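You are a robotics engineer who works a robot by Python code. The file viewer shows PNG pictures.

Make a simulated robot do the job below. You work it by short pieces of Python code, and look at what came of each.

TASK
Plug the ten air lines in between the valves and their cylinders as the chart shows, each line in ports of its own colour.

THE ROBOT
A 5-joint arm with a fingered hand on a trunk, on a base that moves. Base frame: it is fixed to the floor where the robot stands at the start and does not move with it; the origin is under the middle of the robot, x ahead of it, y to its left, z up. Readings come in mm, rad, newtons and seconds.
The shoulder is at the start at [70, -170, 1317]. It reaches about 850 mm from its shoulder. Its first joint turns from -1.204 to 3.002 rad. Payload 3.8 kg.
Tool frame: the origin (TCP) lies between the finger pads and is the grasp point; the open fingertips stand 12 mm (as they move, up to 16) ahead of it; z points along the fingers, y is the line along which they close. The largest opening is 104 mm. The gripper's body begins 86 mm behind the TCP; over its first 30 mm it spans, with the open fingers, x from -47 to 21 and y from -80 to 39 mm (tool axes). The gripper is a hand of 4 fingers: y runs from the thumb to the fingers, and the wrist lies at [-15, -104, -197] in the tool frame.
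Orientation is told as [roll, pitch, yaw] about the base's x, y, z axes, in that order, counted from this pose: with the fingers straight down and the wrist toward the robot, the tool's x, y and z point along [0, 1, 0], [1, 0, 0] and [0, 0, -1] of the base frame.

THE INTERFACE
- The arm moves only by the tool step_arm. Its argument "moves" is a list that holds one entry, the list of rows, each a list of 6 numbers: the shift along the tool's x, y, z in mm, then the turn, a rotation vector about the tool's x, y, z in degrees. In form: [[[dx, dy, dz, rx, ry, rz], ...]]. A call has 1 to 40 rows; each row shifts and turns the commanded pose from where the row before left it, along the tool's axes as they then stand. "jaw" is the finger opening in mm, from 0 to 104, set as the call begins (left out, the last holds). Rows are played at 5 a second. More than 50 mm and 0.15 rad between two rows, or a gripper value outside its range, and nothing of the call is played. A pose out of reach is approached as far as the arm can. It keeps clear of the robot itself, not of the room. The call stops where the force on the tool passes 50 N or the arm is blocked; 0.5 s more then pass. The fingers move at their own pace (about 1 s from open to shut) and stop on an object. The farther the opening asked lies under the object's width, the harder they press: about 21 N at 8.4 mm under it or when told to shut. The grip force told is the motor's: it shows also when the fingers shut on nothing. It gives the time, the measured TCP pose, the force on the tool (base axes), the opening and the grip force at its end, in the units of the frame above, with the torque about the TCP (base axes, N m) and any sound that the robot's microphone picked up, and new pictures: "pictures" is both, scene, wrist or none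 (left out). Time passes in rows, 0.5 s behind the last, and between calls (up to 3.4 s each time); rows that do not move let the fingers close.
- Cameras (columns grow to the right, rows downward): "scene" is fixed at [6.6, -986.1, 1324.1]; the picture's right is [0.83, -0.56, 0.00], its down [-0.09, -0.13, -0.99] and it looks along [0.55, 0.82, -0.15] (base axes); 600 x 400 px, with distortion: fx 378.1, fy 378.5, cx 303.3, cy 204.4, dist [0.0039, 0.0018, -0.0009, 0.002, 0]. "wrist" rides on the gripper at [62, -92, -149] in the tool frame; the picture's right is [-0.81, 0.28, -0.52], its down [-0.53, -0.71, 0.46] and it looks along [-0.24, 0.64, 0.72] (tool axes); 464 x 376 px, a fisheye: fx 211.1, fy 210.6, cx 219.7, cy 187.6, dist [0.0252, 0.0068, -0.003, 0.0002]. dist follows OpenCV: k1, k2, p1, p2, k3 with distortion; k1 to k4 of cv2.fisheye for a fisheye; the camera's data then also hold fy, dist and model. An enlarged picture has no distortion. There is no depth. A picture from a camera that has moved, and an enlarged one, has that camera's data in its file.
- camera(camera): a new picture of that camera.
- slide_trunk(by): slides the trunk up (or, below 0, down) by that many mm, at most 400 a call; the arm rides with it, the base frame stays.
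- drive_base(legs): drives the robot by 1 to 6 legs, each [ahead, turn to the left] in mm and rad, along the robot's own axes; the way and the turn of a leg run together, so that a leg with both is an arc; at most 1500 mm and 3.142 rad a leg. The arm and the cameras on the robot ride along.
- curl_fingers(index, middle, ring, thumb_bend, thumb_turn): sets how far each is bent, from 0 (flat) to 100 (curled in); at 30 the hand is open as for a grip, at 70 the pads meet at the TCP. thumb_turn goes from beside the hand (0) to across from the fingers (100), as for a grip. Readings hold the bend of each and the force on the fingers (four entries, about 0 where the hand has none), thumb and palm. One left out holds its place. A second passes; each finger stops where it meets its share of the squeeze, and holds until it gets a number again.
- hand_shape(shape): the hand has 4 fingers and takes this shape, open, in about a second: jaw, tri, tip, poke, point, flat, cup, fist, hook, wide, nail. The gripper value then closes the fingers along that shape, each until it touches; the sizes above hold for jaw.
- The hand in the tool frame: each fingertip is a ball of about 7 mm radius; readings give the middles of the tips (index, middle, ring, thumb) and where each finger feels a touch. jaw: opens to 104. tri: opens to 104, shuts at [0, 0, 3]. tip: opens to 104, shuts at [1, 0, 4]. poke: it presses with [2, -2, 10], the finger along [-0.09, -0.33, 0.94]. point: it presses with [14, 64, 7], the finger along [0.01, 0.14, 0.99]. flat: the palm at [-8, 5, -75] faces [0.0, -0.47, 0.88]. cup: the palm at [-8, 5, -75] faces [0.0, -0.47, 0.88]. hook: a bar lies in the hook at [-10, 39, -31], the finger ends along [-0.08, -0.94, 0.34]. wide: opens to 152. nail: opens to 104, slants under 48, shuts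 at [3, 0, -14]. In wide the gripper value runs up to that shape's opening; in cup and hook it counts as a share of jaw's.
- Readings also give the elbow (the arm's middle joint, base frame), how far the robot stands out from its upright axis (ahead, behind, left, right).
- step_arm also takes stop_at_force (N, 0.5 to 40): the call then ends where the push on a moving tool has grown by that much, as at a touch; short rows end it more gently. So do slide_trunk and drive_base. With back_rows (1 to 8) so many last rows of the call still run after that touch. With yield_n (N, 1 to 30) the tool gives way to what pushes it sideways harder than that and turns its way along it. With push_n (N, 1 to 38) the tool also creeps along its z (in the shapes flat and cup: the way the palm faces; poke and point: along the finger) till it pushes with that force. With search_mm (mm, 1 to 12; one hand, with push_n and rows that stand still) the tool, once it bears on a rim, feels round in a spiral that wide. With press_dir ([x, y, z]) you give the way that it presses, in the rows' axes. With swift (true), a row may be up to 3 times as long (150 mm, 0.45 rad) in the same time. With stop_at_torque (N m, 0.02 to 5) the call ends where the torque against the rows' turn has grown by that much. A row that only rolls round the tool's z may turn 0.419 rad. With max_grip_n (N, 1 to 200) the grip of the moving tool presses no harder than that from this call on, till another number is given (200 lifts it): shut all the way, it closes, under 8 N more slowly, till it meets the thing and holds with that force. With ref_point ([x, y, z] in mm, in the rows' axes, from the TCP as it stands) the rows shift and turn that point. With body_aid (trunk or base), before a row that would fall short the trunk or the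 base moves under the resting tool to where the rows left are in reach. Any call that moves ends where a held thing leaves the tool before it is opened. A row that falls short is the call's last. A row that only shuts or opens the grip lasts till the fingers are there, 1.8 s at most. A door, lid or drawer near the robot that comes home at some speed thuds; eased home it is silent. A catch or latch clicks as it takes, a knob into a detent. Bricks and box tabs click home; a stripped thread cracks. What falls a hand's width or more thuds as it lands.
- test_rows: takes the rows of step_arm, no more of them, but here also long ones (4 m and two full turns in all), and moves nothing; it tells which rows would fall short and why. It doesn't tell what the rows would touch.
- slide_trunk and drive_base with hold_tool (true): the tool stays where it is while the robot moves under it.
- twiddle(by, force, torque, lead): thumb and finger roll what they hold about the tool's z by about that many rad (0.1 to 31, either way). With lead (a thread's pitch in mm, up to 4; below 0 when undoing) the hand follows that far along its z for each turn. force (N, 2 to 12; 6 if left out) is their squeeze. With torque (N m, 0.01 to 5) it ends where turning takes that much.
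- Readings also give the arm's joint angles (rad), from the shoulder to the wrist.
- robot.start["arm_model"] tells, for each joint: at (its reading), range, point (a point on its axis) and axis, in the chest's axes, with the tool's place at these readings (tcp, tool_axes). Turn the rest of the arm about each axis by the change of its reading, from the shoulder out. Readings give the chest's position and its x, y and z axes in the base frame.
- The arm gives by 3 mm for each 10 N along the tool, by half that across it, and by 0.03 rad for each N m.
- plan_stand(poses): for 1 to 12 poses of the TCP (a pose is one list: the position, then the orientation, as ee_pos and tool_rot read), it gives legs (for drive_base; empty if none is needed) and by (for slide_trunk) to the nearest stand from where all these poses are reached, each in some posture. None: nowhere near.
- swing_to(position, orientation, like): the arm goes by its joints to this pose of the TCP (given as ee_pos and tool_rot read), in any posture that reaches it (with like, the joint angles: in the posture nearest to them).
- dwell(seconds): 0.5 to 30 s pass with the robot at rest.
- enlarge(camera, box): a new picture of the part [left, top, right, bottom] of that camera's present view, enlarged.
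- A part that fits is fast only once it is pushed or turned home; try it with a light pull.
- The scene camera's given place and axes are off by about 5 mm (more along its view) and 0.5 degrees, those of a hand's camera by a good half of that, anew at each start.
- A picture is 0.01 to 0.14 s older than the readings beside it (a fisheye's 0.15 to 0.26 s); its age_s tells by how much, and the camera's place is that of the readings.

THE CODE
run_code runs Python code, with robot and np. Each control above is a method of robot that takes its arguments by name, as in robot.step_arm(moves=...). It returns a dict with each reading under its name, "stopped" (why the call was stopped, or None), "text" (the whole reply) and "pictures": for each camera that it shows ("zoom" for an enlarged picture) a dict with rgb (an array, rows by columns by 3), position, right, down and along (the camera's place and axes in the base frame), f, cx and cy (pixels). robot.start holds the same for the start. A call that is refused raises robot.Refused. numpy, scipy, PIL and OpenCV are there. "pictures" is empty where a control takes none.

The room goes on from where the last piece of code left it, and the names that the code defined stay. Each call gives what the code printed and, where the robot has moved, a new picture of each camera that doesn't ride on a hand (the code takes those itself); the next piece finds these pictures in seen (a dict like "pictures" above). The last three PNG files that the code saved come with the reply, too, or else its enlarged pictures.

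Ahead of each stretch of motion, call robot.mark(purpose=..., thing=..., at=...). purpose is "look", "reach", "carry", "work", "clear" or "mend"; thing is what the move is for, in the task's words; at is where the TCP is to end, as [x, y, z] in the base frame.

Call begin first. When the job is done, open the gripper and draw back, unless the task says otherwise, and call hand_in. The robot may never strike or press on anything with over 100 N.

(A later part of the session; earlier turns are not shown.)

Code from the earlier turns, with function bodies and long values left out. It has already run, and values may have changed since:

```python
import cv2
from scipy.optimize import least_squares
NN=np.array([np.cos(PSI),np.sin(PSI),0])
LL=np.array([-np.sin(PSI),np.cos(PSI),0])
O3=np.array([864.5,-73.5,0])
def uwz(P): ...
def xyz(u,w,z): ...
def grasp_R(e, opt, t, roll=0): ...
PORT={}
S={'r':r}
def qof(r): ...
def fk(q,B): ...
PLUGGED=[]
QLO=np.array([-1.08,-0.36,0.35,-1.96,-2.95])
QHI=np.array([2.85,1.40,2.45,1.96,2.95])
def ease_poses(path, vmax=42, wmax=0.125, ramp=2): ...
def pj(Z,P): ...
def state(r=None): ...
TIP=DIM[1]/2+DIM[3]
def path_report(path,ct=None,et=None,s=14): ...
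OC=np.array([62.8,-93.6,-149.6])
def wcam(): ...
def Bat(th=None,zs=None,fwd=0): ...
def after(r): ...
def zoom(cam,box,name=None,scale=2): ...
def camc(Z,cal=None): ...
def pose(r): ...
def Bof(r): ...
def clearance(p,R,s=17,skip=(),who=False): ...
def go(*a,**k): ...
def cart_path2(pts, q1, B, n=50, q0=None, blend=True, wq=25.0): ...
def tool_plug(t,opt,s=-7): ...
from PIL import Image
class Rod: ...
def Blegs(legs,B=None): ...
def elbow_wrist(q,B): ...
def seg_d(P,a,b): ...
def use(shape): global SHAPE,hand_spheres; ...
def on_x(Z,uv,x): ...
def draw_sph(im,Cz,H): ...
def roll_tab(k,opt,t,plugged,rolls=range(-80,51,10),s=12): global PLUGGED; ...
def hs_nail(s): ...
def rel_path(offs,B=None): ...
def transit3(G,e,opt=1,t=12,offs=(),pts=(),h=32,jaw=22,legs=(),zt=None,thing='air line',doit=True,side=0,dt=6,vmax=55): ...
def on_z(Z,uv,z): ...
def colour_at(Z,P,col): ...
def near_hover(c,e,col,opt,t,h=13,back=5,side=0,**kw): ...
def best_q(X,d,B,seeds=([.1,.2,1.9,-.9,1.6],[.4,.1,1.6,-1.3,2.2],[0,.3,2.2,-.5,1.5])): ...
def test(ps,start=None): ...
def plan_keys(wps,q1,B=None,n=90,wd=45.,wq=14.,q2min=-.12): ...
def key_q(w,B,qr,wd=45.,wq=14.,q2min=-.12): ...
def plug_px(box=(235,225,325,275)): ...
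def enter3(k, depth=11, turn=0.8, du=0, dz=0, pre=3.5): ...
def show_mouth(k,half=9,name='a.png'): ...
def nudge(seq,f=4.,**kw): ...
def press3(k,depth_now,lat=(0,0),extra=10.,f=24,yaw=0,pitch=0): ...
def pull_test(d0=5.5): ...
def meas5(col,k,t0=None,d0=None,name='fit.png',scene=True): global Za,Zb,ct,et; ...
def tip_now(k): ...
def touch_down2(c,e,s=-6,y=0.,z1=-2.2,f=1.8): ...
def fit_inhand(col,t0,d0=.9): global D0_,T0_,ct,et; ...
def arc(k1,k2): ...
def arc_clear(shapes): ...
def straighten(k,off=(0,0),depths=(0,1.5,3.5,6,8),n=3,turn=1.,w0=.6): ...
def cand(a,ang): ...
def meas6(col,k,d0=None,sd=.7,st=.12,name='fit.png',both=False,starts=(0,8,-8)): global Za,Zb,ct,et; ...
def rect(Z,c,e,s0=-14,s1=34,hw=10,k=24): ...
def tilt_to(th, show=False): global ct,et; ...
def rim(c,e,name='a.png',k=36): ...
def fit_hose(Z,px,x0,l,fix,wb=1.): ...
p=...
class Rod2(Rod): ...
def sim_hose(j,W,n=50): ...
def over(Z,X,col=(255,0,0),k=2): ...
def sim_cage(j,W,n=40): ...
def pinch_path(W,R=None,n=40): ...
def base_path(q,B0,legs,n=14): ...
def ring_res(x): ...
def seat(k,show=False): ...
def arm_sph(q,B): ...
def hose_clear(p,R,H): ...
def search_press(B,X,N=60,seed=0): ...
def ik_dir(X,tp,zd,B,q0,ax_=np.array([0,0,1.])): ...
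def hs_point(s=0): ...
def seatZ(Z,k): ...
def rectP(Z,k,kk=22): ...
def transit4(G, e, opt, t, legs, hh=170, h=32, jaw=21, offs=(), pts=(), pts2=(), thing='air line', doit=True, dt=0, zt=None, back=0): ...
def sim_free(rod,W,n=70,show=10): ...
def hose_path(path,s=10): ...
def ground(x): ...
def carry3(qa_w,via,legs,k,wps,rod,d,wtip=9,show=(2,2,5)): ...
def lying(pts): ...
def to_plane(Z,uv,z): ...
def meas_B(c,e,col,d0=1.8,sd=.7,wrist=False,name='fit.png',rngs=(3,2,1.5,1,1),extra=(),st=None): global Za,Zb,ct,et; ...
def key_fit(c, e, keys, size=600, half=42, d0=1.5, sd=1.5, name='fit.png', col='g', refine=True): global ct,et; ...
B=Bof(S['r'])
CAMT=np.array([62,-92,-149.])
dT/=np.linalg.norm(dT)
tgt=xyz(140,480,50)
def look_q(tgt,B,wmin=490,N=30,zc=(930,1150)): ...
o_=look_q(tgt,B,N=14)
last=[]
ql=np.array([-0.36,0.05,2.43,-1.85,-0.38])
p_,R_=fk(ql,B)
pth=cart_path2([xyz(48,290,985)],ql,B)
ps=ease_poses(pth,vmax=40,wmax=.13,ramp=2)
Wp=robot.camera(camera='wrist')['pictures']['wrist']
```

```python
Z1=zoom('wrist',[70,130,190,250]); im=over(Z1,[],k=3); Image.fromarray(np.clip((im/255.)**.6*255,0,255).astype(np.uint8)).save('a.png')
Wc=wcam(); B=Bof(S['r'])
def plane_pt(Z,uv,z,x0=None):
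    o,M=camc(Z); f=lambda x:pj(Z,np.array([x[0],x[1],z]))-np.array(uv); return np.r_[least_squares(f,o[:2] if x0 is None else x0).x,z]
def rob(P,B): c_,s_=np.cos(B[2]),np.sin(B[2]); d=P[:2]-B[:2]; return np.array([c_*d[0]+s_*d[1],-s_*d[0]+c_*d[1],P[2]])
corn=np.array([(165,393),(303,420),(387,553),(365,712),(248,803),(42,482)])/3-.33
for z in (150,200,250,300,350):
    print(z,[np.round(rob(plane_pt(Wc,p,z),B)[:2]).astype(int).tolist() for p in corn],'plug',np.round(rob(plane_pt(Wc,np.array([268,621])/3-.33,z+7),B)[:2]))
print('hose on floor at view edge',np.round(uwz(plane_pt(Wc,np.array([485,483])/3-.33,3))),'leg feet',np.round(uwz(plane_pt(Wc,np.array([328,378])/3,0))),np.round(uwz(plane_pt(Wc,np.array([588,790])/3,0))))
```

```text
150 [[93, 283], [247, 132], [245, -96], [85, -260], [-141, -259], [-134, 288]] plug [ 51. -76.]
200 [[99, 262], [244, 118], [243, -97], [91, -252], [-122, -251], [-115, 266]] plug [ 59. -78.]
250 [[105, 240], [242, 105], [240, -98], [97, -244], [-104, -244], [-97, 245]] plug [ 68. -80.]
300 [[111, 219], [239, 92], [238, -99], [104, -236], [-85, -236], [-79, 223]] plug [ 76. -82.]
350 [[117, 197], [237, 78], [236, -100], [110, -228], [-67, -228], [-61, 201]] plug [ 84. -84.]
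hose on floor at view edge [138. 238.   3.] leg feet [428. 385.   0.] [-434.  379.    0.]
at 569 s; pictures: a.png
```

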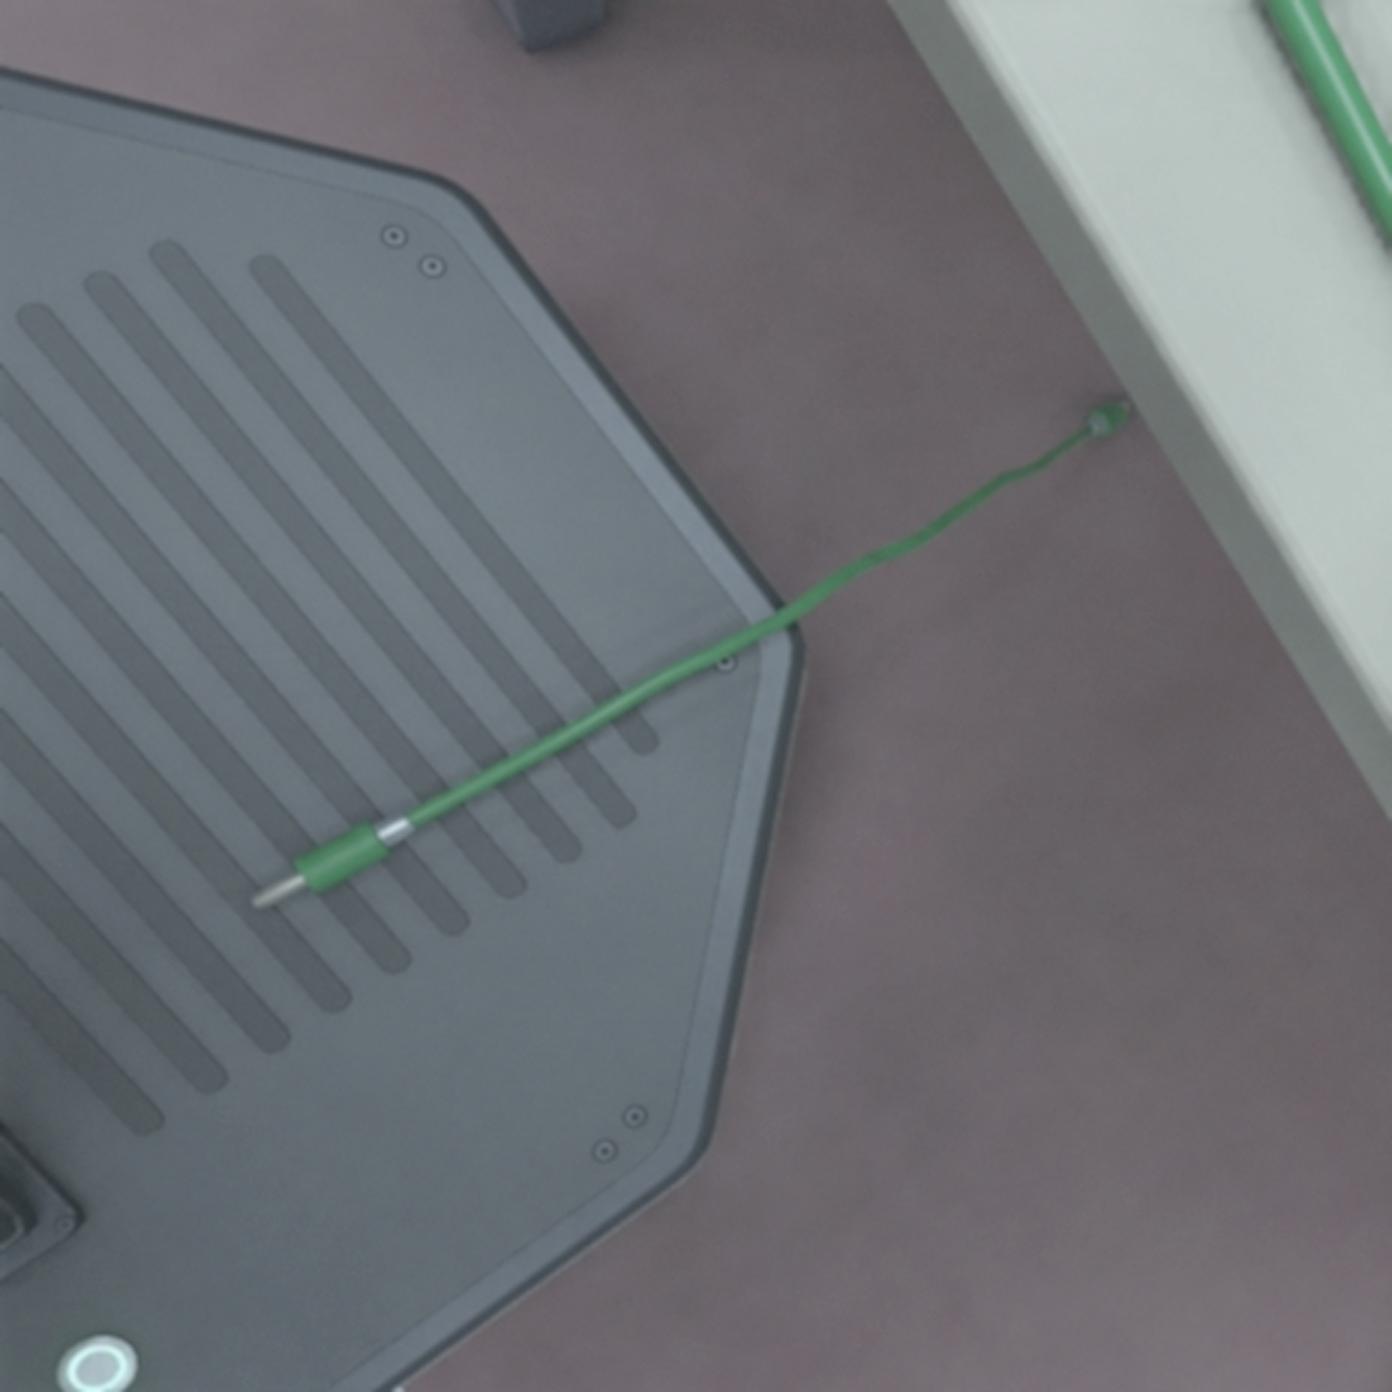

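```python
PROLL=0.
def roll_tab2(k,opt,t,plugged,rolls=range(-80,51,10),s=9,sp=-8,d=3.):
    global PLUGGED
    sv=PLUGGED; PLUGGED=list(sv)+list(plugged); out=[]
    for ro in rolls:
        R_=grasp_R(NN,opt,np.radians(t),np.radians(ro)); m=[]; W=[]
        for w in (-18,-7,5):
            a,b=tool_plug(t,opt,sp); a=a+d*np.array([-b[2]*np.sign(b[0]),0,abs(b[0])]); p_=xyz(PORT[k][0],w,PORT[k][1])-R_@(a+b*TIP); m.append(clearance(p_,R_,s,skip=(k,))); W.append(clearance(p_,R_,s,skip=(k,),who=True))
        m=np.array(m); i=m[:,0].argmin(); j=m[:,2].argmin(); out.append(f'{ro}:{m[i,0]:.0f}({W[i][0]})/{m[j,2]:.0f}({W[j][2]})'+(f'T{m[:,1].min():.0f}' if m[:,1].min()<12 else ''))
    PLUGGED=sv; print(k,'A' if opt>0 else 'B',t,plugged,' '.join(out))
for t in (14,20): roll_tab2('2g',1,t,[],range(-80,-9,10))
for t in (14,20): roll_tab2('1g',1,t,['2g'],range(-70,1,10))
roll_tab2('1g',1,17,['2g','Bg'],range(-70,1,10))
for t in (14,20): roll_tab2('2b',1,t,['2g','1g','Bg','Sg'],range(-60,21,10))
for t in (14,20): roll_tab2('1b',1,t,['2g','1g','Bg','Sg','2b','Sb'],range(-60,21,10))
for k,pl in (('Sg',['2g']),('Bg',['2g','1g']),('Sb',['Sg','2b']),('Bb',['Bg','1b','1g'])):
    for t in (15,25): roll_tab2(k,-1,t,pl,range(-70,31,10))
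```

```text
2g A 14 [] -80:12(27)/35(0)T-62 -70:8(27)/13(26)T-28 -60:-3(27)/0(26)T8 -50:-1(27)/9(26) -40:4(27)/6(26) -30:-9(27)/7(3) -20:-16(27)/2(3) -10:-25(27)/3(3)
2g A 20 [] -80:12(1)/35(0)T-63 -70:9(27)/28(27)T-30 -60:-1(27)/9(27)T4 -50:1(27)/19(27) -40:7(27)/14(3) -30:-3(27)/7(3) -20:-8(27)/2(3) -10:-9(27)/2(4)
1g A 14 ['2g'] -70:-2(27)/11(25)T-28 -60:-25(27)/-18(28)T8 -50:-25(27)/-1(27) -40:-25(27)/-20(27) -30:-22(27)/-1(27) -20:-13(27)/11(1) -10:-7(27)/7(1) 0:-18(27)/4(2)
1g A 20 ['2g'] -70:1(27)/13(27)T-30 -60:-9(27)/-15(27)T4 -50:-9(27)/1(27) -40:-9(27)/-21(27) -30:-9(27)/0(27) -20:-8(27)/11(1) -10:-3(27)/7(1) 0:-8(27)/4(2)
1g A 17 ['2g', 'Bg'] -70:-2(27)/-4(24)T-29 -60:-17(27)/-18(28)T6 -50:-17(27)/-10(10) -40:-17(27)/-21(27) -30:-17(27)/-0(27) -20:-13(27)/11(1) -10:-7(27)/7(1) 0:-15(27)/4(2)
2b A 14 ['2g', '1g', 'Bg', 'Sg'] -60:-3(27)/3(26) -50:-1(27)/4(26) -40:4(27)/21(7) -30:-14(27)/16(1) -20:-14(27)/11(1) -10:10(27)/7(1) 0:12(27)/4(2) 10:12(27)/-2(2) 20:12(27)/-6(2)
2b A 20 ['2g', '1g', 'Bg', 'Sg'] -60:-1(27)/9(8) -50:1(27)/11(27) -40:6(27)/20(7) -30:-7(27)/16(1) -20:-6(27)/11(1) -10:12(1)/7(1) 0:12(1)/4(2) 10:12(1)/-2(2) 20:12(1)/-6(3)
1b A 14 ['2g', '1g', 'Bg', 'Sg', '2b', 'Sb'] -60:-25(27)/-1(28) -50:-25(27)/-16(27) -40:-13(27)/13(27) -30:-25(27)/16(1) -20:-12(27)/11(1) -10:12(27)/7(1) 0:12(27)/4(2) 10:12(27)/-2(2) 20:12(27)/-6(2)
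1b A 20 ['2g', '1g', 'Bg', 'Sg', '2b', 'Sb'] -60:-9(27)/-1(27) -50:-9(27)/-14(27) -40:-3(27)/14(27) -30:-9(27)/16(1) -20:-6(27)/11(1) -10:12(1)/7(1) 0:12(1)/4(2) 10:12(1)/-2(2) 20:12(1)/-6(3)
Sg B 15 ['2g'] -70:-16(18)/49(3) -60:-16(18)/55(3) -50:-16(18)/62(3) -40:-16(18)/67(1) -30:-12(18)/72(1) -20:-5(18)/76(1) -10:1(14)/81(1) 0:2(14)/83(0) 10:4(12)/82(7) 20:4(12)/76(7) 30:2(16)/70(7)
Sg B 25 ['2g'] -70:-10(18)/49(3) -60:-10(18)/54(3) -50:-10(18)/61(3) -40:-10(18)/67(1) -30:-8(18)/71(1) -20:-1(18)/76(1) -10:5(14)/81(1) 0:6(14)/83(0) 10:8(12)/82(7) 20:8(12)/76(7) 30:6(16)/70(7)
Bg B 15 ['2g', '1g'] -70:-9(20)/-30(24) -60:-9(20)/-11(24) -50:-9(20)/1(21) -40:-9(20)/7(20) -30:-9(16)/8(20) -20:-9(16)/18(20) -10:-9(16)/31(20) 0:-12(17)/38(3) 10:-12(17)/30(9) 20:-15(18)/20(9) 30:-16(18)/9(26)
Bg B 25 ['2g', '1g'] -70:-3(19)/-19(24) -60:-3(19)/-5(24) -50:-2(19)/-0(21) -40:-1(16)/5(20) -30:-3(16)/6(20) -20:-3(16)/17(20) -10:-5(17)/31(20) 0:-6(17)/37(3) 10:-8(18)/29(9) 20:-10(18)/20(9) 30:-10(18)/12(9)
Sb B 15 ['Sg', '2b'] -70:5(12)/58(1) -60:3(16)/61(1) -50:-0(16)/66(1) -40:-2(16)/70(1) -30:1(16)/68(7) -20:2(17)/63(7) -10:4(13)/59(7) 0:4(13)/53(8) 10:4(12)/42(9) 20:4(12)/33(9) 30:2(16)/23(10)
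Sb B 25 ['Sg', '2b'] -70:8(12)/57(1) -60:7(16)/61(1) -50:4(16)/65(1) -40:3(16)/70(1) -30:5(16)/68(7) -20:6(17)/63(7) -10:8(13)/59(7) 0:8(13)/52(9) 10:8(12)/42(9) 20:8(12)/33(9) 30:6(16)/25(10)
Bb B 15 ['Bg', '1b', '1g'] -70:-9(20)/-14(20) -60:-9(20)/-1(20) -50:-7(21)/14(20) -40:-4(16)/20(4) -30:-9(20)/26(4) -20:-6(21)/28(3) -10:-7(21)/32(3) 0:-7(21)/38(3) 10:-13(19)/40(8) 20:-13(19)/32(9) 30:-13(19)/22(9)
Bb B 25 ['Bg', '1b', '1g'] -70:-3(19)/-15(20) -60:-3(19)/-0(20) -50:-2(19)/13(19) -40:0(16)/23(4) -30:1(16)/27(3) -20:3(17)/28(3) -10:4(17)/32(3) 0:-2(19)/37(3) 10:-3(19)/40(8) 20:-3(19)/31(9) 30:-4(18)/22(9)
at 569 s; pictures: none, as the robot has not moved
```

```python
def floormap(pics,ur=(1200,-1200),wr=(0,2000),k=.5,z=0,name='a.png'):
    us=np.arange(ur[0],ur[1],-1/k); ws=np.arange(wr[0],wr[1],1/k); U,Wm=np.meshgrid(us,ws); P=O3+U[...,None]*LL-Wm[...,None]*NN; P[...,2]=z; out=np.zeros(U.shape+(3,))
    for Z in pics:
        o,M=camc(Z); d=P-o; d/=np.linalg.norm(d,axis=2)[...,None]; ok=d@M[:,2]>.3; uv=pj(Z,P.reshape(-1,3)).reshape(U.shape+(2,)); H,Wd=Z['rgb'].shape[:2]; ok&=(uv[...,0]>0)&(uv[...,0]<Wd-1)&(uv[...,1]>0)&(uv[...,1]<H-1)
        im=cv2.remap(Z['rgb'],uv[...,0].astype(np.float32),uv[...,1].astype(np.float32),cv2.INTER_CUBIC); out[ok]=im[ok]
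    im=np.clip((out/255.)**.65*255,0,255).astype(np.uint8).copy(); st=200 if k<1 else 100
    for u in range(int(ur[1]//st*st),ur[0]+1,st): x=int((ur[0]-u)*k); cv2.line(im,(x,0),(x,im.shape[0]),(200,60,60),1); cv2.putText(im,str(u),(x+2,12),0,.4,(255,255,0))
    for w in range(int(wr[0]//st*st),wr[1]+1,st): y=int((w-wr[0])*k); cv2.line(im,(0,y),(im.shape[1],y),(200,60,60),1); cv2.putText(im,str(w),(2,y-2),0,.4,(255,255,0))
    Image.fromarray(im).save(name)
Wp=robot.camera(camera='wrist')['pictures']['wrist']; floormap([Wp])
```

```text
at 569 s; pictures: a.png
```

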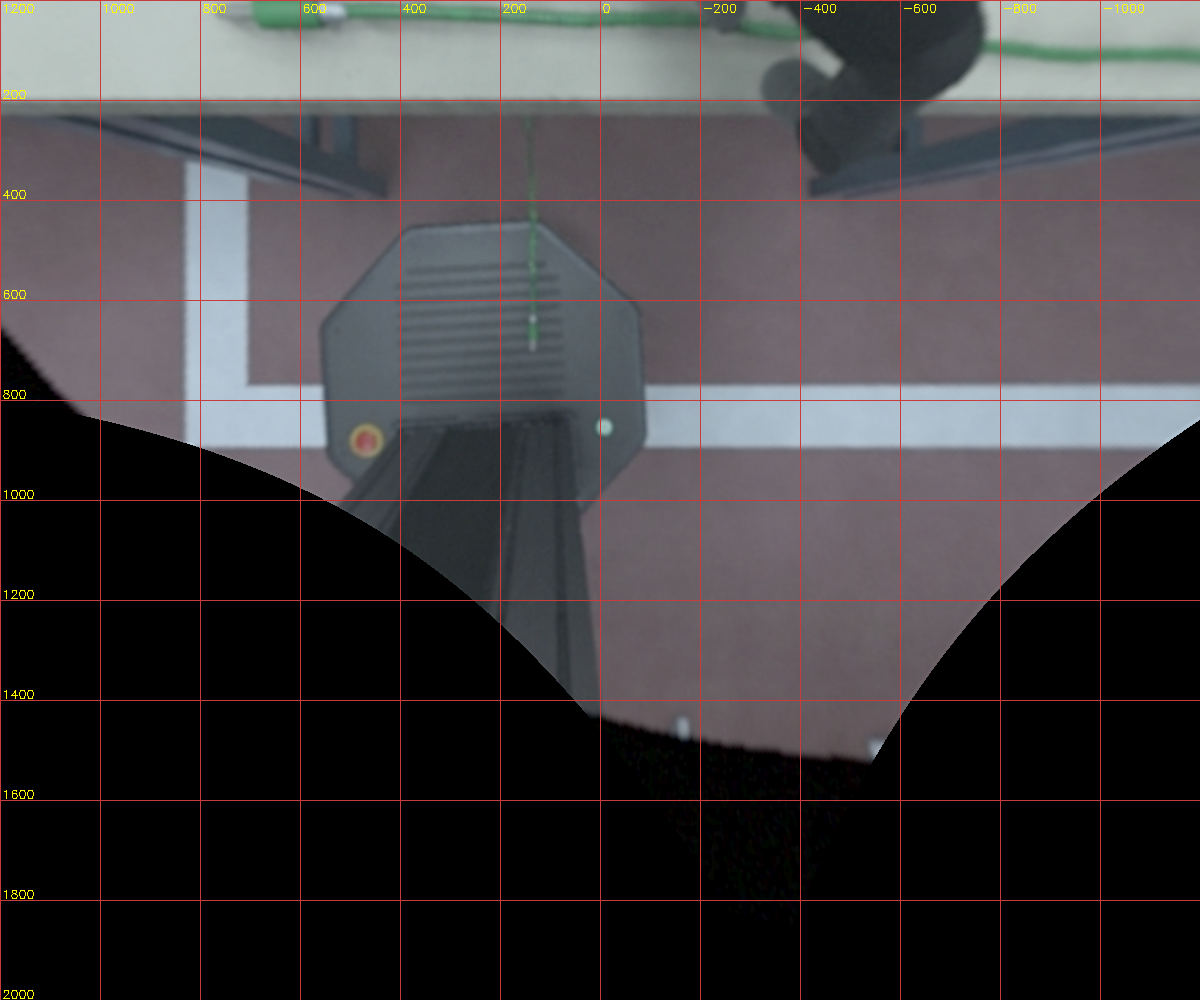

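```python
B1=Blegs([(-330,0)])
robot.mark(purpose='mend',thing='fallen green air line',at=[float(v) for v in fk(qof(S['r']),B1)[0]])
r=after(robot.drive_base(legs=[[-330.,0.]])); print(r.get('heard'))
Wp=robot.camera(camera='wrist')['pictures']['wrist']; Image.fromarray(np.clip((np.array(Image.fromarray(Wp['rgb']).resize((1392,1128),Image.BICUBIC))/255.)**.65*255,0,255).astype(np.uint8)).save('b.png'); floormap([Wp])
```

```text
t 570.8 stop: None uwz [ 13.05 766.1  906.97] F(u,w,z) [0.33 0.27 0.5 ] w 21.3 gf 0.0 q [-0.36  0.04  2.43 -1.85 -0.38] zs 1351.9 {}
   B [-174.286, 4.188, 0.162, 1348.8]
None
at 571 s; pictures: scene, b.png, a.png
```

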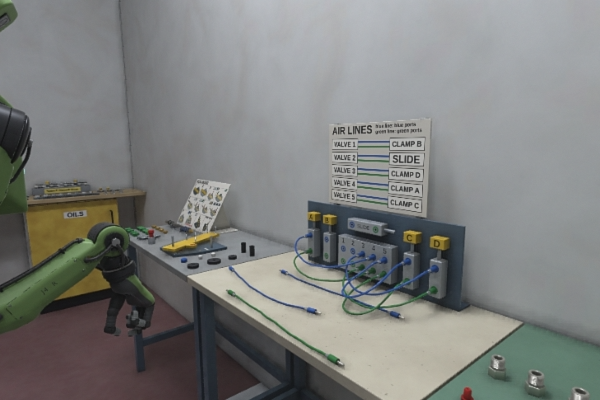

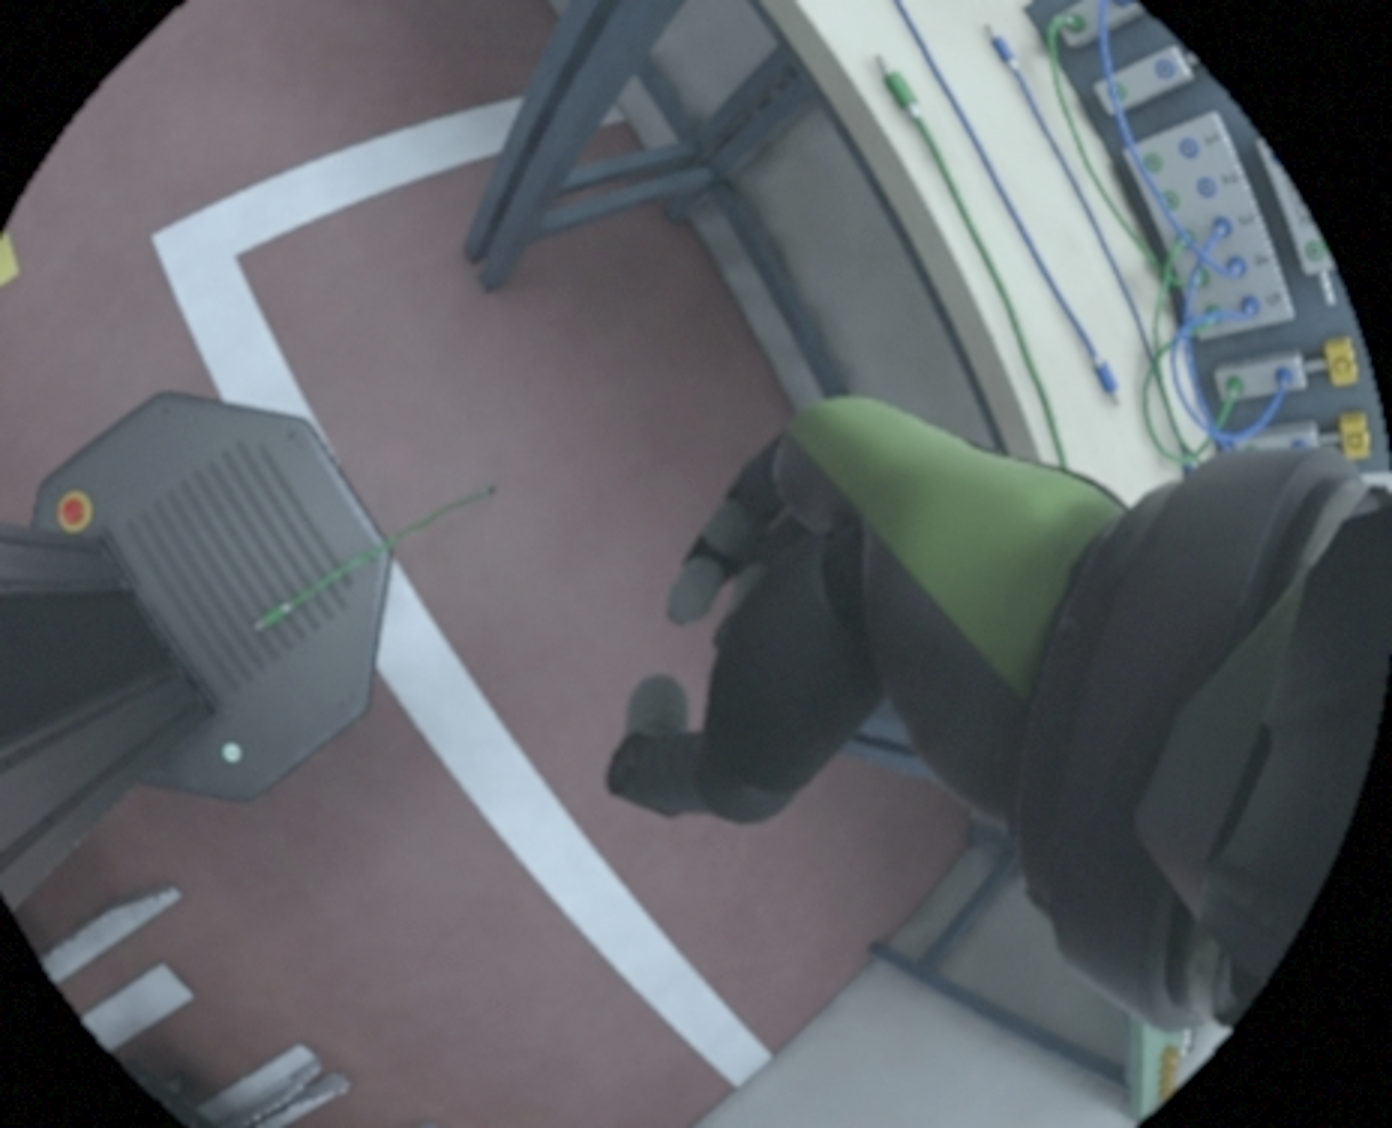

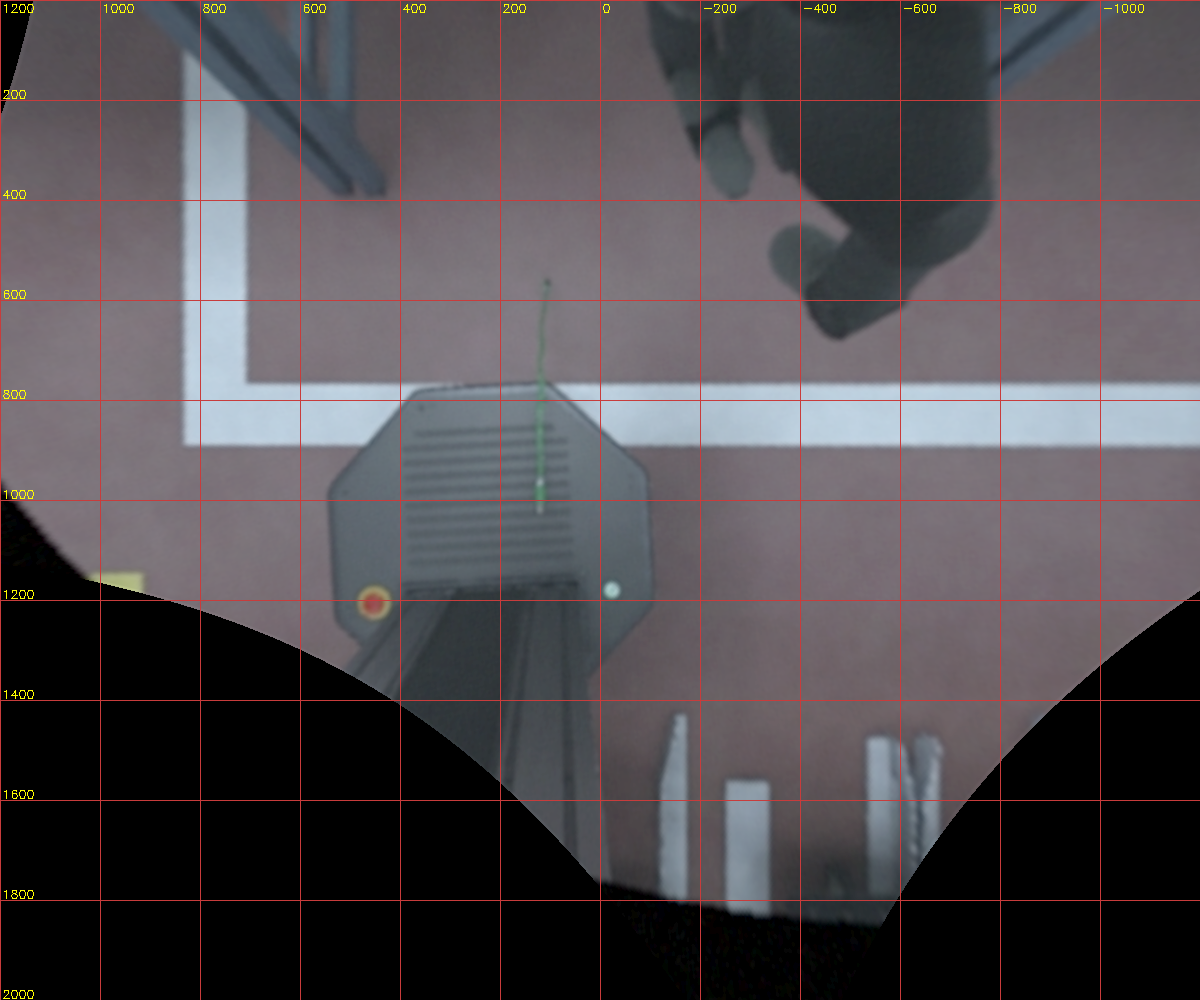

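```python
B=Bof(S['r'])
def unrob(X,B=None):
    B=Bof(S['r']) if B is None else B; c_,s_=np.cos(B[2]),np.sin(B[2]); return np.array([B[0]+c_*X[0]-s_*X[1],B[1]+s_*X[0]+c_*X[1],X[2]])
def vrob(v,B=None): B=Bof(S['r']) if B is None else B; c_,s_=np.cos(B[2]),np.sin(B[2]); return np.array([c_*v[0]+s_*v[1],-s_*v[0]+c_*v[1],v[2]])
Zf0=zoom('wrist',[75,125,185,235]); im=over(Zf0,[],k=2); Image.fromarray(np.clip((im/255.)**.6*255,0,255).astype(np.uint8)).save('a.png')
LOOP=np.array([3,-1,-28.])
def cage_q(Xr,hd,B,sgn,lean=0):
    X=unrob(Xr,B); h=unrob(np.r_[hd[:2],hd[2]],np.r_[0,0,B[2],0]); best=[]
    def res(q): p,R=fk(q,B); return np.r_[p+R@LOOP-X,(R[:,1]@h)*100,(vrob(R[:,2],B)[0]-np.sin(np.radians(lean)))*30]
    for q5 in (1.57*sgn,):
        s_=least_squares(res,[0.1,0,1.,-.8,q5],bounds=(QLO,QHI)); best.append(s_.x)
    return best[0]
for zs_ in (760,830,900):
    for sgn in (-1,1):
        Bz=Bat(zs=zs_); q=cage_q(np.array([340,-93,200.]),np.array([.75,0,-.66]),Bz,sgn,-10); p_,R_=fk(q,Bz)
        print(zs_,sgn,q,'x,y,z',[np.round(vrob(R_[:,i]),2).tolist() for i in range(3)],'cam',np.round(rob(p_+R_@CAMT,B)),'elbow',np.round(rob(elbow_wrist(q,Bz)[2],B)))
```

```text
760 -1 [ 0.12 -0.17  1.37 -1.84 -1.73] x,y,z [[-0.92, -0.23, 0.31], [-0.34, 0.86, -0.39], [-0.17, -0.46, -0.87]] cam [ 338. -129.  359.] elbow [ 141. -113.  432.]
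760 1 [ 0.05 -0.11  1.49 -1.96  1.88] x,y,z [[0.87, -0.26, -0.42], [-0.47, -0.71, -0.53], [-0.16, 0.66, -0.74]] cam [ 453. -123.  313.] elbow [ 117. -132.  425.]
830 -1 [ 0.21 -0.15  1.   -1.57 -1.73] x,y,z [[-0.92, -0.23, 0.32], [-0.35, 0.84, -0.4], [-0.17, -0.48, -0.86]] cam [ 339. -125.  359.] elbow [ 168. -120.  508.]
830 1 [ 0.12 -0.1   1.16 -1.7   1.87] x,y,z [[0.87, -0.25, -0.42], [-0.46, -0.72, -0.52], [-0.17, 0.65, -0.74]] cam [ 454. -120.  312.] elbow [ 139. -137.  498.]
900 -1 [ 0.43 -0.13  0.35 -1.09 -1.76] x,y,z [[-0.92, -0.27, 0.27], [-0.37, 0.82, -0.43], [-0.11, -0.5, -0.86]] cam [ 332. -124.  360.] elbow [ 236. -125.  606.]
900 1 [ 0.29 -0.08  0.62 -1.33  1.88] x,y,z [[0.88, -0.25, -0.41], [-0.45, -0.73, -0.51], [-0.17, 0.63, -0.75]] cam [ 454. -118.  314.] elbow [ 195. -141.  584.]
at 571 s; pictures: a.png
```

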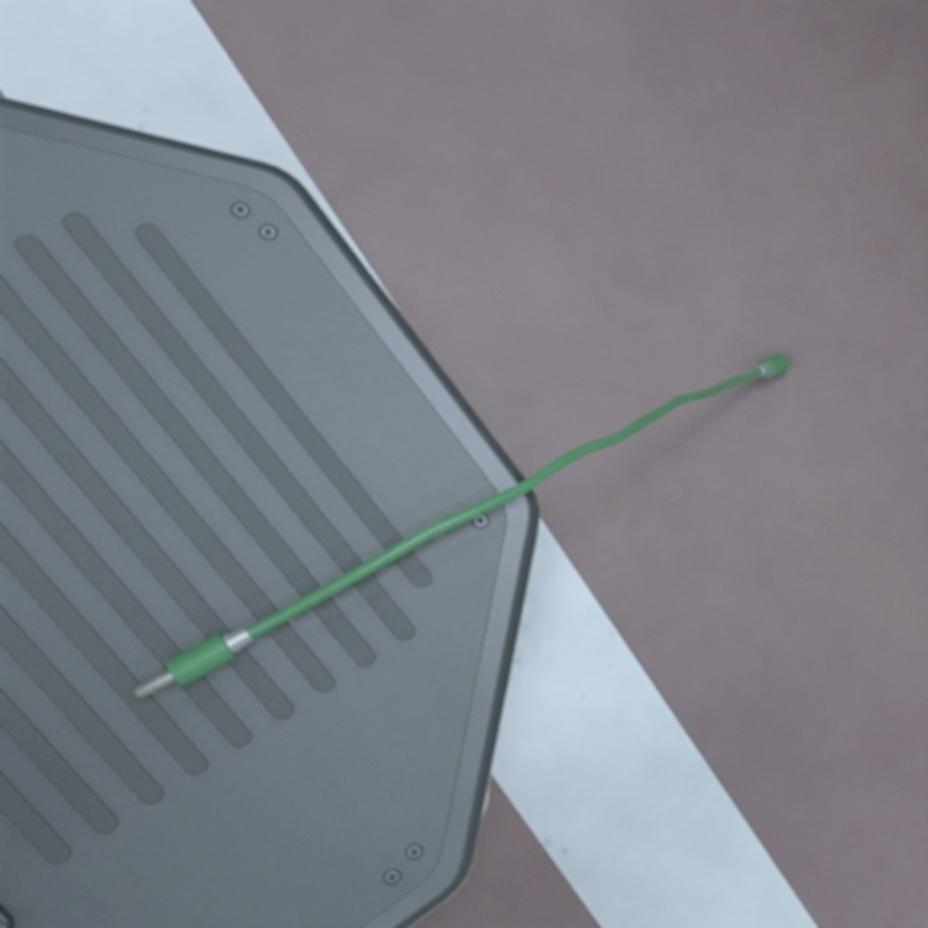

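```python
import inspect
state()
```

```text
   tips [3.2, 18.7, -13.0] [2.8, -20.0, -14.9] ff [0.0, 0.1, 0.0, 0.0, 0.0, 0.1] bend [72.0, 93.0, 95.0, 50.0, 100.0] touch None T [-0.01, -0.03, 0.0]
at 571 s; pictures: none, as the robot has not moved
```

```python
from PIL import Image
W=robot.camera(camera='wrist')['pictures']['wrist']
Image.fromarray(W['rgb']).resize((928,752)).save('w.png')
Sx=robot.camera(camera='scene')['pictures']['scene']
Image.fromarray(Sx['rgb']).resize((1200,800)).save('s.png')
```

```text
at 571 s; pictures: w.png, s.png
```

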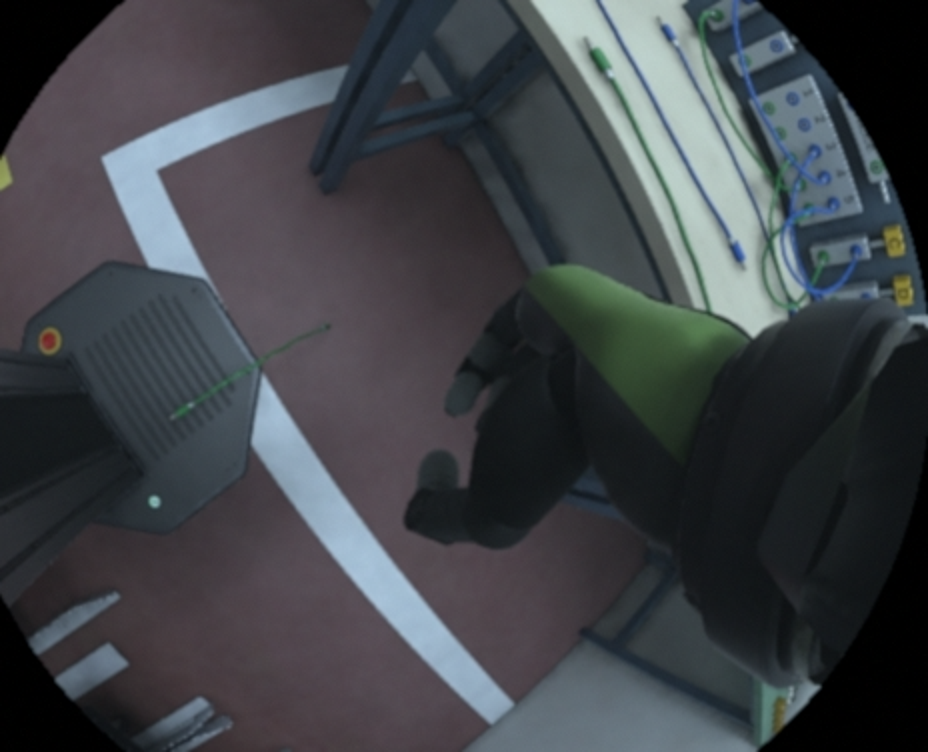

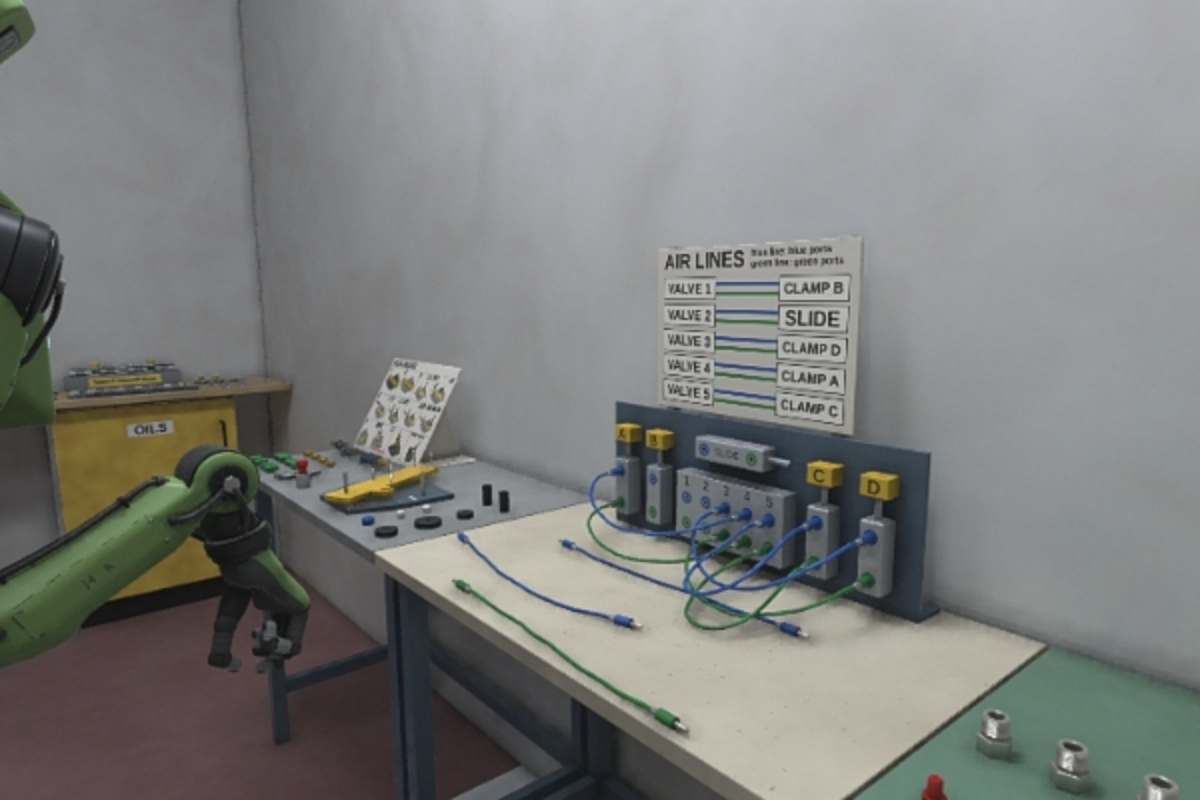

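```python
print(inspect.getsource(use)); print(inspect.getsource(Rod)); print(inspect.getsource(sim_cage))
B=Bof(S['r']); print('B',B, 'elbow',rob(np.array(S['r']['elbow']),B) if 'elbow' in S['r'] else S['r'].keys())
p,R=pose(S['r']); print(rob(p,B), 'cam',rob(camc(wcam())[0],B))
Z=zoom('wrist',[75,130,185,240],'z.png')
```

```text
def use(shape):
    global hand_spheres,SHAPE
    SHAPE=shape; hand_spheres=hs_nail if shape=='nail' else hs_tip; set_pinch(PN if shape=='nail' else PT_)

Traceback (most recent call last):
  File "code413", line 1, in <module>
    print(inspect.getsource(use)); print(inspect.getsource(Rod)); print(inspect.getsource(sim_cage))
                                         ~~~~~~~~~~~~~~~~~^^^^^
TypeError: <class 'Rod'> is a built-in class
at 571 s; pictures: none, as the robot has not moved
```

```python
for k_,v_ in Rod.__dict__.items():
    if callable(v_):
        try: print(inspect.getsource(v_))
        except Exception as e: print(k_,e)
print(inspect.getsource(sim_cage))
B=Bof(S['r']); print('B',B, S['r'].keys())
p,R=pose(S['r']); print(rob(p,B), 'cam',rob(camc(wcam())[0],B))
Z=zoom('wrist',[75,130,185,240],'z.png')
```

```text
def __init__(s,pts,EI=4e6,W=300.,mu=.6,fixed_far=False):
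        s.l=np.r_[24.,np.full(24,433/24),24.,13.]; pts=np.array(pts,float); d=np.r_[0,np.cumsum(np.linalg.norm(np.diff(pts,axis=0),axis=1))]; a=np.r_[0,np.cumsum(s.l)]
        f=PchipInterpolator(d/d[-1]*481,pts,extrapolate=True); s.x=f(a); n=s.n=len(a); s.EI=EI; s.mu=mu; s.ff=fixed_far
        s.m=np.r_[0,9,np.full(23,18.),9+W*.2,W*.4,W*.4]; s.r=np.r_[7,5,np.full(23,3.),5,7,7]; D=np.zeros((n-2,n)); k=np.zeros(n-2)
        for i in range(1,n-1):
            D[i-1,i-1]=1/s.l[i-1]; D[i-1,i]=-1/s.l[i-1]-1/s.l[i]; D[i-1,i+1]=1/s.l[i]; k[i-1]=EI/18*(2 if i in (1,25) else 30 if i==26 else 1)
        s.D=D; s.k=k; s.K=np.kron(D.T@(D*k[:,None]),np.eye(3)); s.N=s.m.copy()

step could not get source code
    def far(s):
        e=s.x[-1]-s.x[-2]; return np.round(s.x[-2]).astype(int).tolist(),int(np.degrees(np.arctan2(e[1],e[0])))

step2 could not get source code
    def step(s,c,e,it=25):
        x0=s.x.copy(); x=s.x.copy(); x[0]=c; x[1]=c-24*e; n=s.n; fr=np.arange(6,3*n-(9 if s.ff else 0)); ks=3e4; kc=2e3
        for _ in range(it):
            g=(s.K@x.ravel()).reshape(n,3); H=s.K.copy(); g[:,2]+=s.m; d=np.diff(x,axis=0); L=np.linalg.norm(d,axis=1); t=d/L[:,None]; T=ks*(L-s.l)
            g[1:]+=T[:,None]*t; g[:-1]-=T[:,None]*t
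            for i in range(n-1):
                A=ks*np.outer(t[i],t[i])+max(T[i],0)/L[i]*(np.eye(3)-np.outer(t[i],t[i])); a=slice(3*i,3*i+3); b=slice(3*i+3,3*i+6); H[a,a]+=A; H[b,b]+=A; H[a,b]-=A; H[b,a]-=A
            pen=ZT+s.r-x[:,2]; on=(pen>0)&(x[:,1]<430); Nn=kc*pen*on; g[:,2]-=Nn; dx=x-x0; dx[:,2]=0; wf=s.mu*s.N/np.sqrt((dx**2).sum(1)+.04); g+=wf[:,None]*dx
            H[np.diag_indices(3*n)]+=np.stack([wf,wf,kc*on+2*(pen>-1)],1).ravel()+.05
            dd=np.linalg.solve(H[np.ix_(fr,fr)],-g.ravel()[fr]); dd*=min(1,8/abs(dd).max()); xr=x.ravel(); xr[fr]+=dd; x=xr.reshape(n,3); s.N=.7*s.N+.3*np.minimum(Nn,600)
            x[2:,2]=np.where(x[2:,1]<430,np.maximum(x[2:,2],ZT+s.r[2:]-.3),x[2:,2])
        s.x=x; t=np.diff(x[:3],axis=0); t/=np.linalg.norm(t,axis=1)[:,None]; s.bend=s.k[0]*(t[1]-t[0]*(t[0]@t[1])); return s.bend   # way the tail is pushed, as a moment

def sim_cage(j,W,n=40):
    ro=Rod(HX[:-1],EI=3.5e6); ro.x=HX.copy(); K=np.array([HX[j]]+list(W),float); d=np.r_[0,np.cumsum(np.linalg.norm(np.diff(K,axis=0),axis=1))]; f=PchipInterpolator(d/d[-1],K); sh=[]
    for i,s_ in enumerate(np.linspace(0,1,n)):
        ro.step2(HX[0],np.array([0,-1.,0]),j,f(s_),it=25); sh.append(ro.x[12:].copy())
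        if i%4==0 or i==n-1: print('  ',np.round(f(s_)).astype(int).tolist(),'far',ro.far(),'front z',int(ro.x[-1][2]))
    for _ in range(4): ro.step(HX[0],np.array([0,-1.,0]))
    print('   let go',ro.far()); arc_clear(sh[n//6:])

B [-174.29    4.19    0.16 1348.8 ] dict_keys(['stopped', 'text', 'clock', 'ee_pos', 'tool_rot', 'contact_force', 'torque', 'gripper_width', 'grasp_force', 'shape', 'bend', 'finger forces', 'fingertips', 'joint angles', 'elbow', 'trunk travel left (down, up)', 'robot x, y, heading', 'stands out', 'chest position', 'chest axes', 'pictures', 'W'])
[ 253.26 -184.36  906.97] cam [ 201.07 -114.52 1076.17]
at 571 s; pictures: z.png
```

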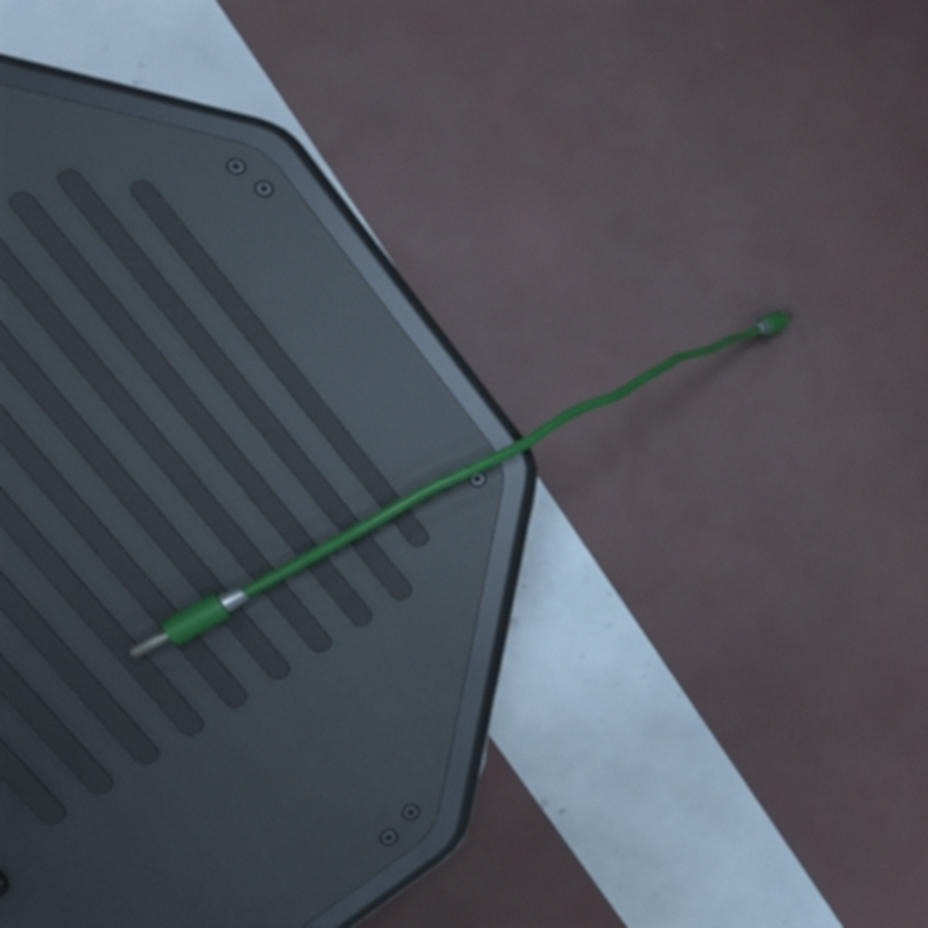

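```python
r=S['r']; print(r['trunk travel left (down, up)'], rob(np.array(r['elbow']),B), r['stands out'], QLO,QHI)
def hose_q(Xr,hd,B,sgn,TP=np.array([-3.,0,0])):
    X=unrob(np.array(Xr,float),B); h=unrob(np.array(hd,float),np.r_[0,0,B[2],0]); h/=np.linalg.norm(h)
    def res(q): p,R=fk(q,B); return np.r_[p+R@TP-X,(R[:,1]@h)*100,(R[:,2]@h)*100]
    best=None
    for q0 in ([0.1,0,1.,-1.5,1.57*sgn],[0.3,.3,1.,-1.9,1.57*sgn]):
        s_=least_squares(res,np.clip(q0,QLO+.01,QHI-.01),bounds=(QLO,QHI))
        if best is None or s_.cost<best.cost: best=s_
    return best.x,best.cost
for zz in (950,900,850,800,750):
  for sl in (20,30):
    for sg in (1,-1):
        Bz=B.copy(); Bz[3]=zz; q,c=hose_q((310,-93,220),(np.cos(np.radians(sl)),-.05,-np.sin(np.radians(sl))),Bz,sg); p,R=fk(q,Bz)
        print(zz,sl,sg,np.round(q,2),round(c,1),'z',np.round(vrob(R[:,2],B),2),'y',np.round(vrob(R[:,1],B),2),'cam',np.round(rob(p+R@OC,B)))
```

```text
[-803.0, 137.0] [ -23.29 -183.84 1024.4 ] [329.0, 272.0, 309.0, 309.0] [-1.08 -0.36  0.35 -1.96 -2.95] [2.85 1.4  2.45 1.96 2.95]
950 20 1 [ 0.18 -0.06  0.75 -1.28  1.65] 0.0 z [-0.23  0.64 -0.73] y [-0.25 -0.77 -0.59] cam [ 430. -120.  362.]
950 20 -1 [ 0.4  -0.14  0.35 -1.08 -1.43] 0.2 z [-0.31 -0.51 -0.8 ] y [-0.13  0.86 -0.5 ] cam [307. -93. 409.]
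950 30 1 [ 0.4  -0.06  0.35 -1.24  1.67] 7.4 z [-0.33  0.63 -0.7 ] y [-0.34 -0.78 -0.53] cam [ 448. -118.  346.]
950 30 -1 [ 0.4  -0.14  0.35 -1.13 -1.43] 127.8 z [-0.34 -0.52 -0.79] y [-0.16  0.85 -0.49] cam [311. -93. 414.]
900 20 1 [ 0.06 -0.06  1.13 -1.53  1.64] 0.0 z [-0.23  0.64 -0.73] y [-0.26 -0.76 -0.59] cam [ 430. -121.  362.]
900 20 -1 [ 0.17 -0.15  0.94 -1.45 -1.45] 0.0 z [-0.32 -0.49 -0.81] y [-0.13  0.87 -0.48] cam [308. -98. 408.]
900 30 1 [ 0.21 -0.06  0.87 -1.6   1.66] 0.0 z [-0.36  0.64 -0.68] y [-0.35 -0.77 -0.53] cam [ 453. -119.  339.]
900 30 -1 [ 0.41 -0.15  0.49 -1.41 -1.4 ] 0.0 z [-0.45 -0.53 -0.72] y [-0.23  0.85 -0.48] cam [341. -90. 406.]
850 20 1 [-0.   -0.07  1.39 -1.73  1.64] 0.0 z [-0.23  0.65 -0.72] y [-0.26 -0.76 -0.6 ] cam [ 430. -123.  362.]
850 20 -1 [ 0.09 -0.17  1.24 -1.67 -1.45] 0.0 z [-0.32 -0.47 -0.82] y [-0.12  0.88 -0.46] cam [ 308. -101.  408.]
850 30 1 [ 0.12 -0.06  1.19 -1.83  1.66] 0.0 z [-0.36  0.64 -0.68] y [-0.35 -0.77 -0.54] cam [ 453. -121.  339.]
850 30 -1 [ 0.24 -0.16  0.98 -1.72 -1.41] 0.0 z [-0.45 -0.5  -0.74] y [-0.21  0.86 -0.46] cam [341. -95. 406.]
800 20 1 [-0.04 -0.07  1.6  -1.91  1.64] 0.0 z [-0.23  0.66 -0.72] y [-0.26 -0.75 -0.6 ] cam [ 430. -124.  362.]
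800 20 -1 [ 0.05 -0.18  1.47 -1.86 -1.45] 0.0 z [-0.33 -0.46 -0.83] y [-0.11  0.89 -0.44] cam [ 308. -105.  408.]
800 30 1 [ 0.03 -0.07  1.49 -1.96  1.65] 39.7 z [-0.3   0.65 -0.7 ] y [-0.31 -0.76 -0.57] cam [ 444. -122.  345.]
800 30 -1 [ 0.17 -0.18  1.25 -1.93 -1.41] 0.0 z [-0.46 -0.49 -0.74] y [-0.21  0.87 -0.44] cam [341. -99. 406.]
750 20 1 [-0.12 -0.08  1.86 -1.96  1.64] 91.4 z [-0.13  0.67 -0.74] y [-0.19 -0.74 -0.64] cam [ 411. -126.  371.]
750 20 -1 [-0.01 -0.21  1.73 -1.96 -1.45] 45.2 z [-0.27 -0.43 -0.86] y [-0.05  0.9  -0.43] cam [ 292. -108.  403.]
750 30 1 [-0.11 -0.09  1.83 -1.96  1.65] 432.3 z [-0.14  0.67 -0.73] y [-0.21 -0.74 -0.63] cam [ 414. -126.  363.]
750 30 -1 [ 0.02 -0.2   1.66 -1.96 -1.4 ] 295.2 z [-0.32 -0.43 -0.84] y [-0.04  0.89 -0.45] cam [ 301. -102.  397.]
at 571 s; pictures: none, as the robot has not moved
```

```python
Bz=B.copy(); Bz[3]=900; qg,c=hose_q((310,-93,220),(np.cos(np.radians(25)),-.05,-np.sin(np.radians(25))),Bz,1); pg,Rg=fk(qg,Bz)
robot.mark(purpose='mend',thing='fallen green air line',at=[float(v) for v in pg])
r=after(robot.hand_shape(shape='jaw')); print(r['stopped'])
if not r['stopped']:
    r=after(robot.slide_trunk(by=-400)); print(r['stopped'])
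Image.fromarray(S['r']['W']['rgb']).resize((928,752)).save('w.png')
```

```text
t 572.0 stop: None uwz [ 12.58 767.26 905.87] F(u,w,z) [-0.01 -0.1   0.  ] w 96.0 gf 0.1 q [-0.35  0.04  2.43 -1.85 -0.38] zs 1351.2 {}
   B [-175.828, 3.527, 0.162, 1347.35]
None
t 578.2 stop: None uwz [ 12.95 768.21 507.17] F(u,w,z) [ 0.28 -0.23  0.1 ] w 98.0 gf 0.1 q [-0.36  0.05  2.42 -1.84 -0.38] zs 952.7 {}
   B [-177.271, 4.437, 0.162, 949.737]
None
at 579 s; pictures: scene, w.png
```

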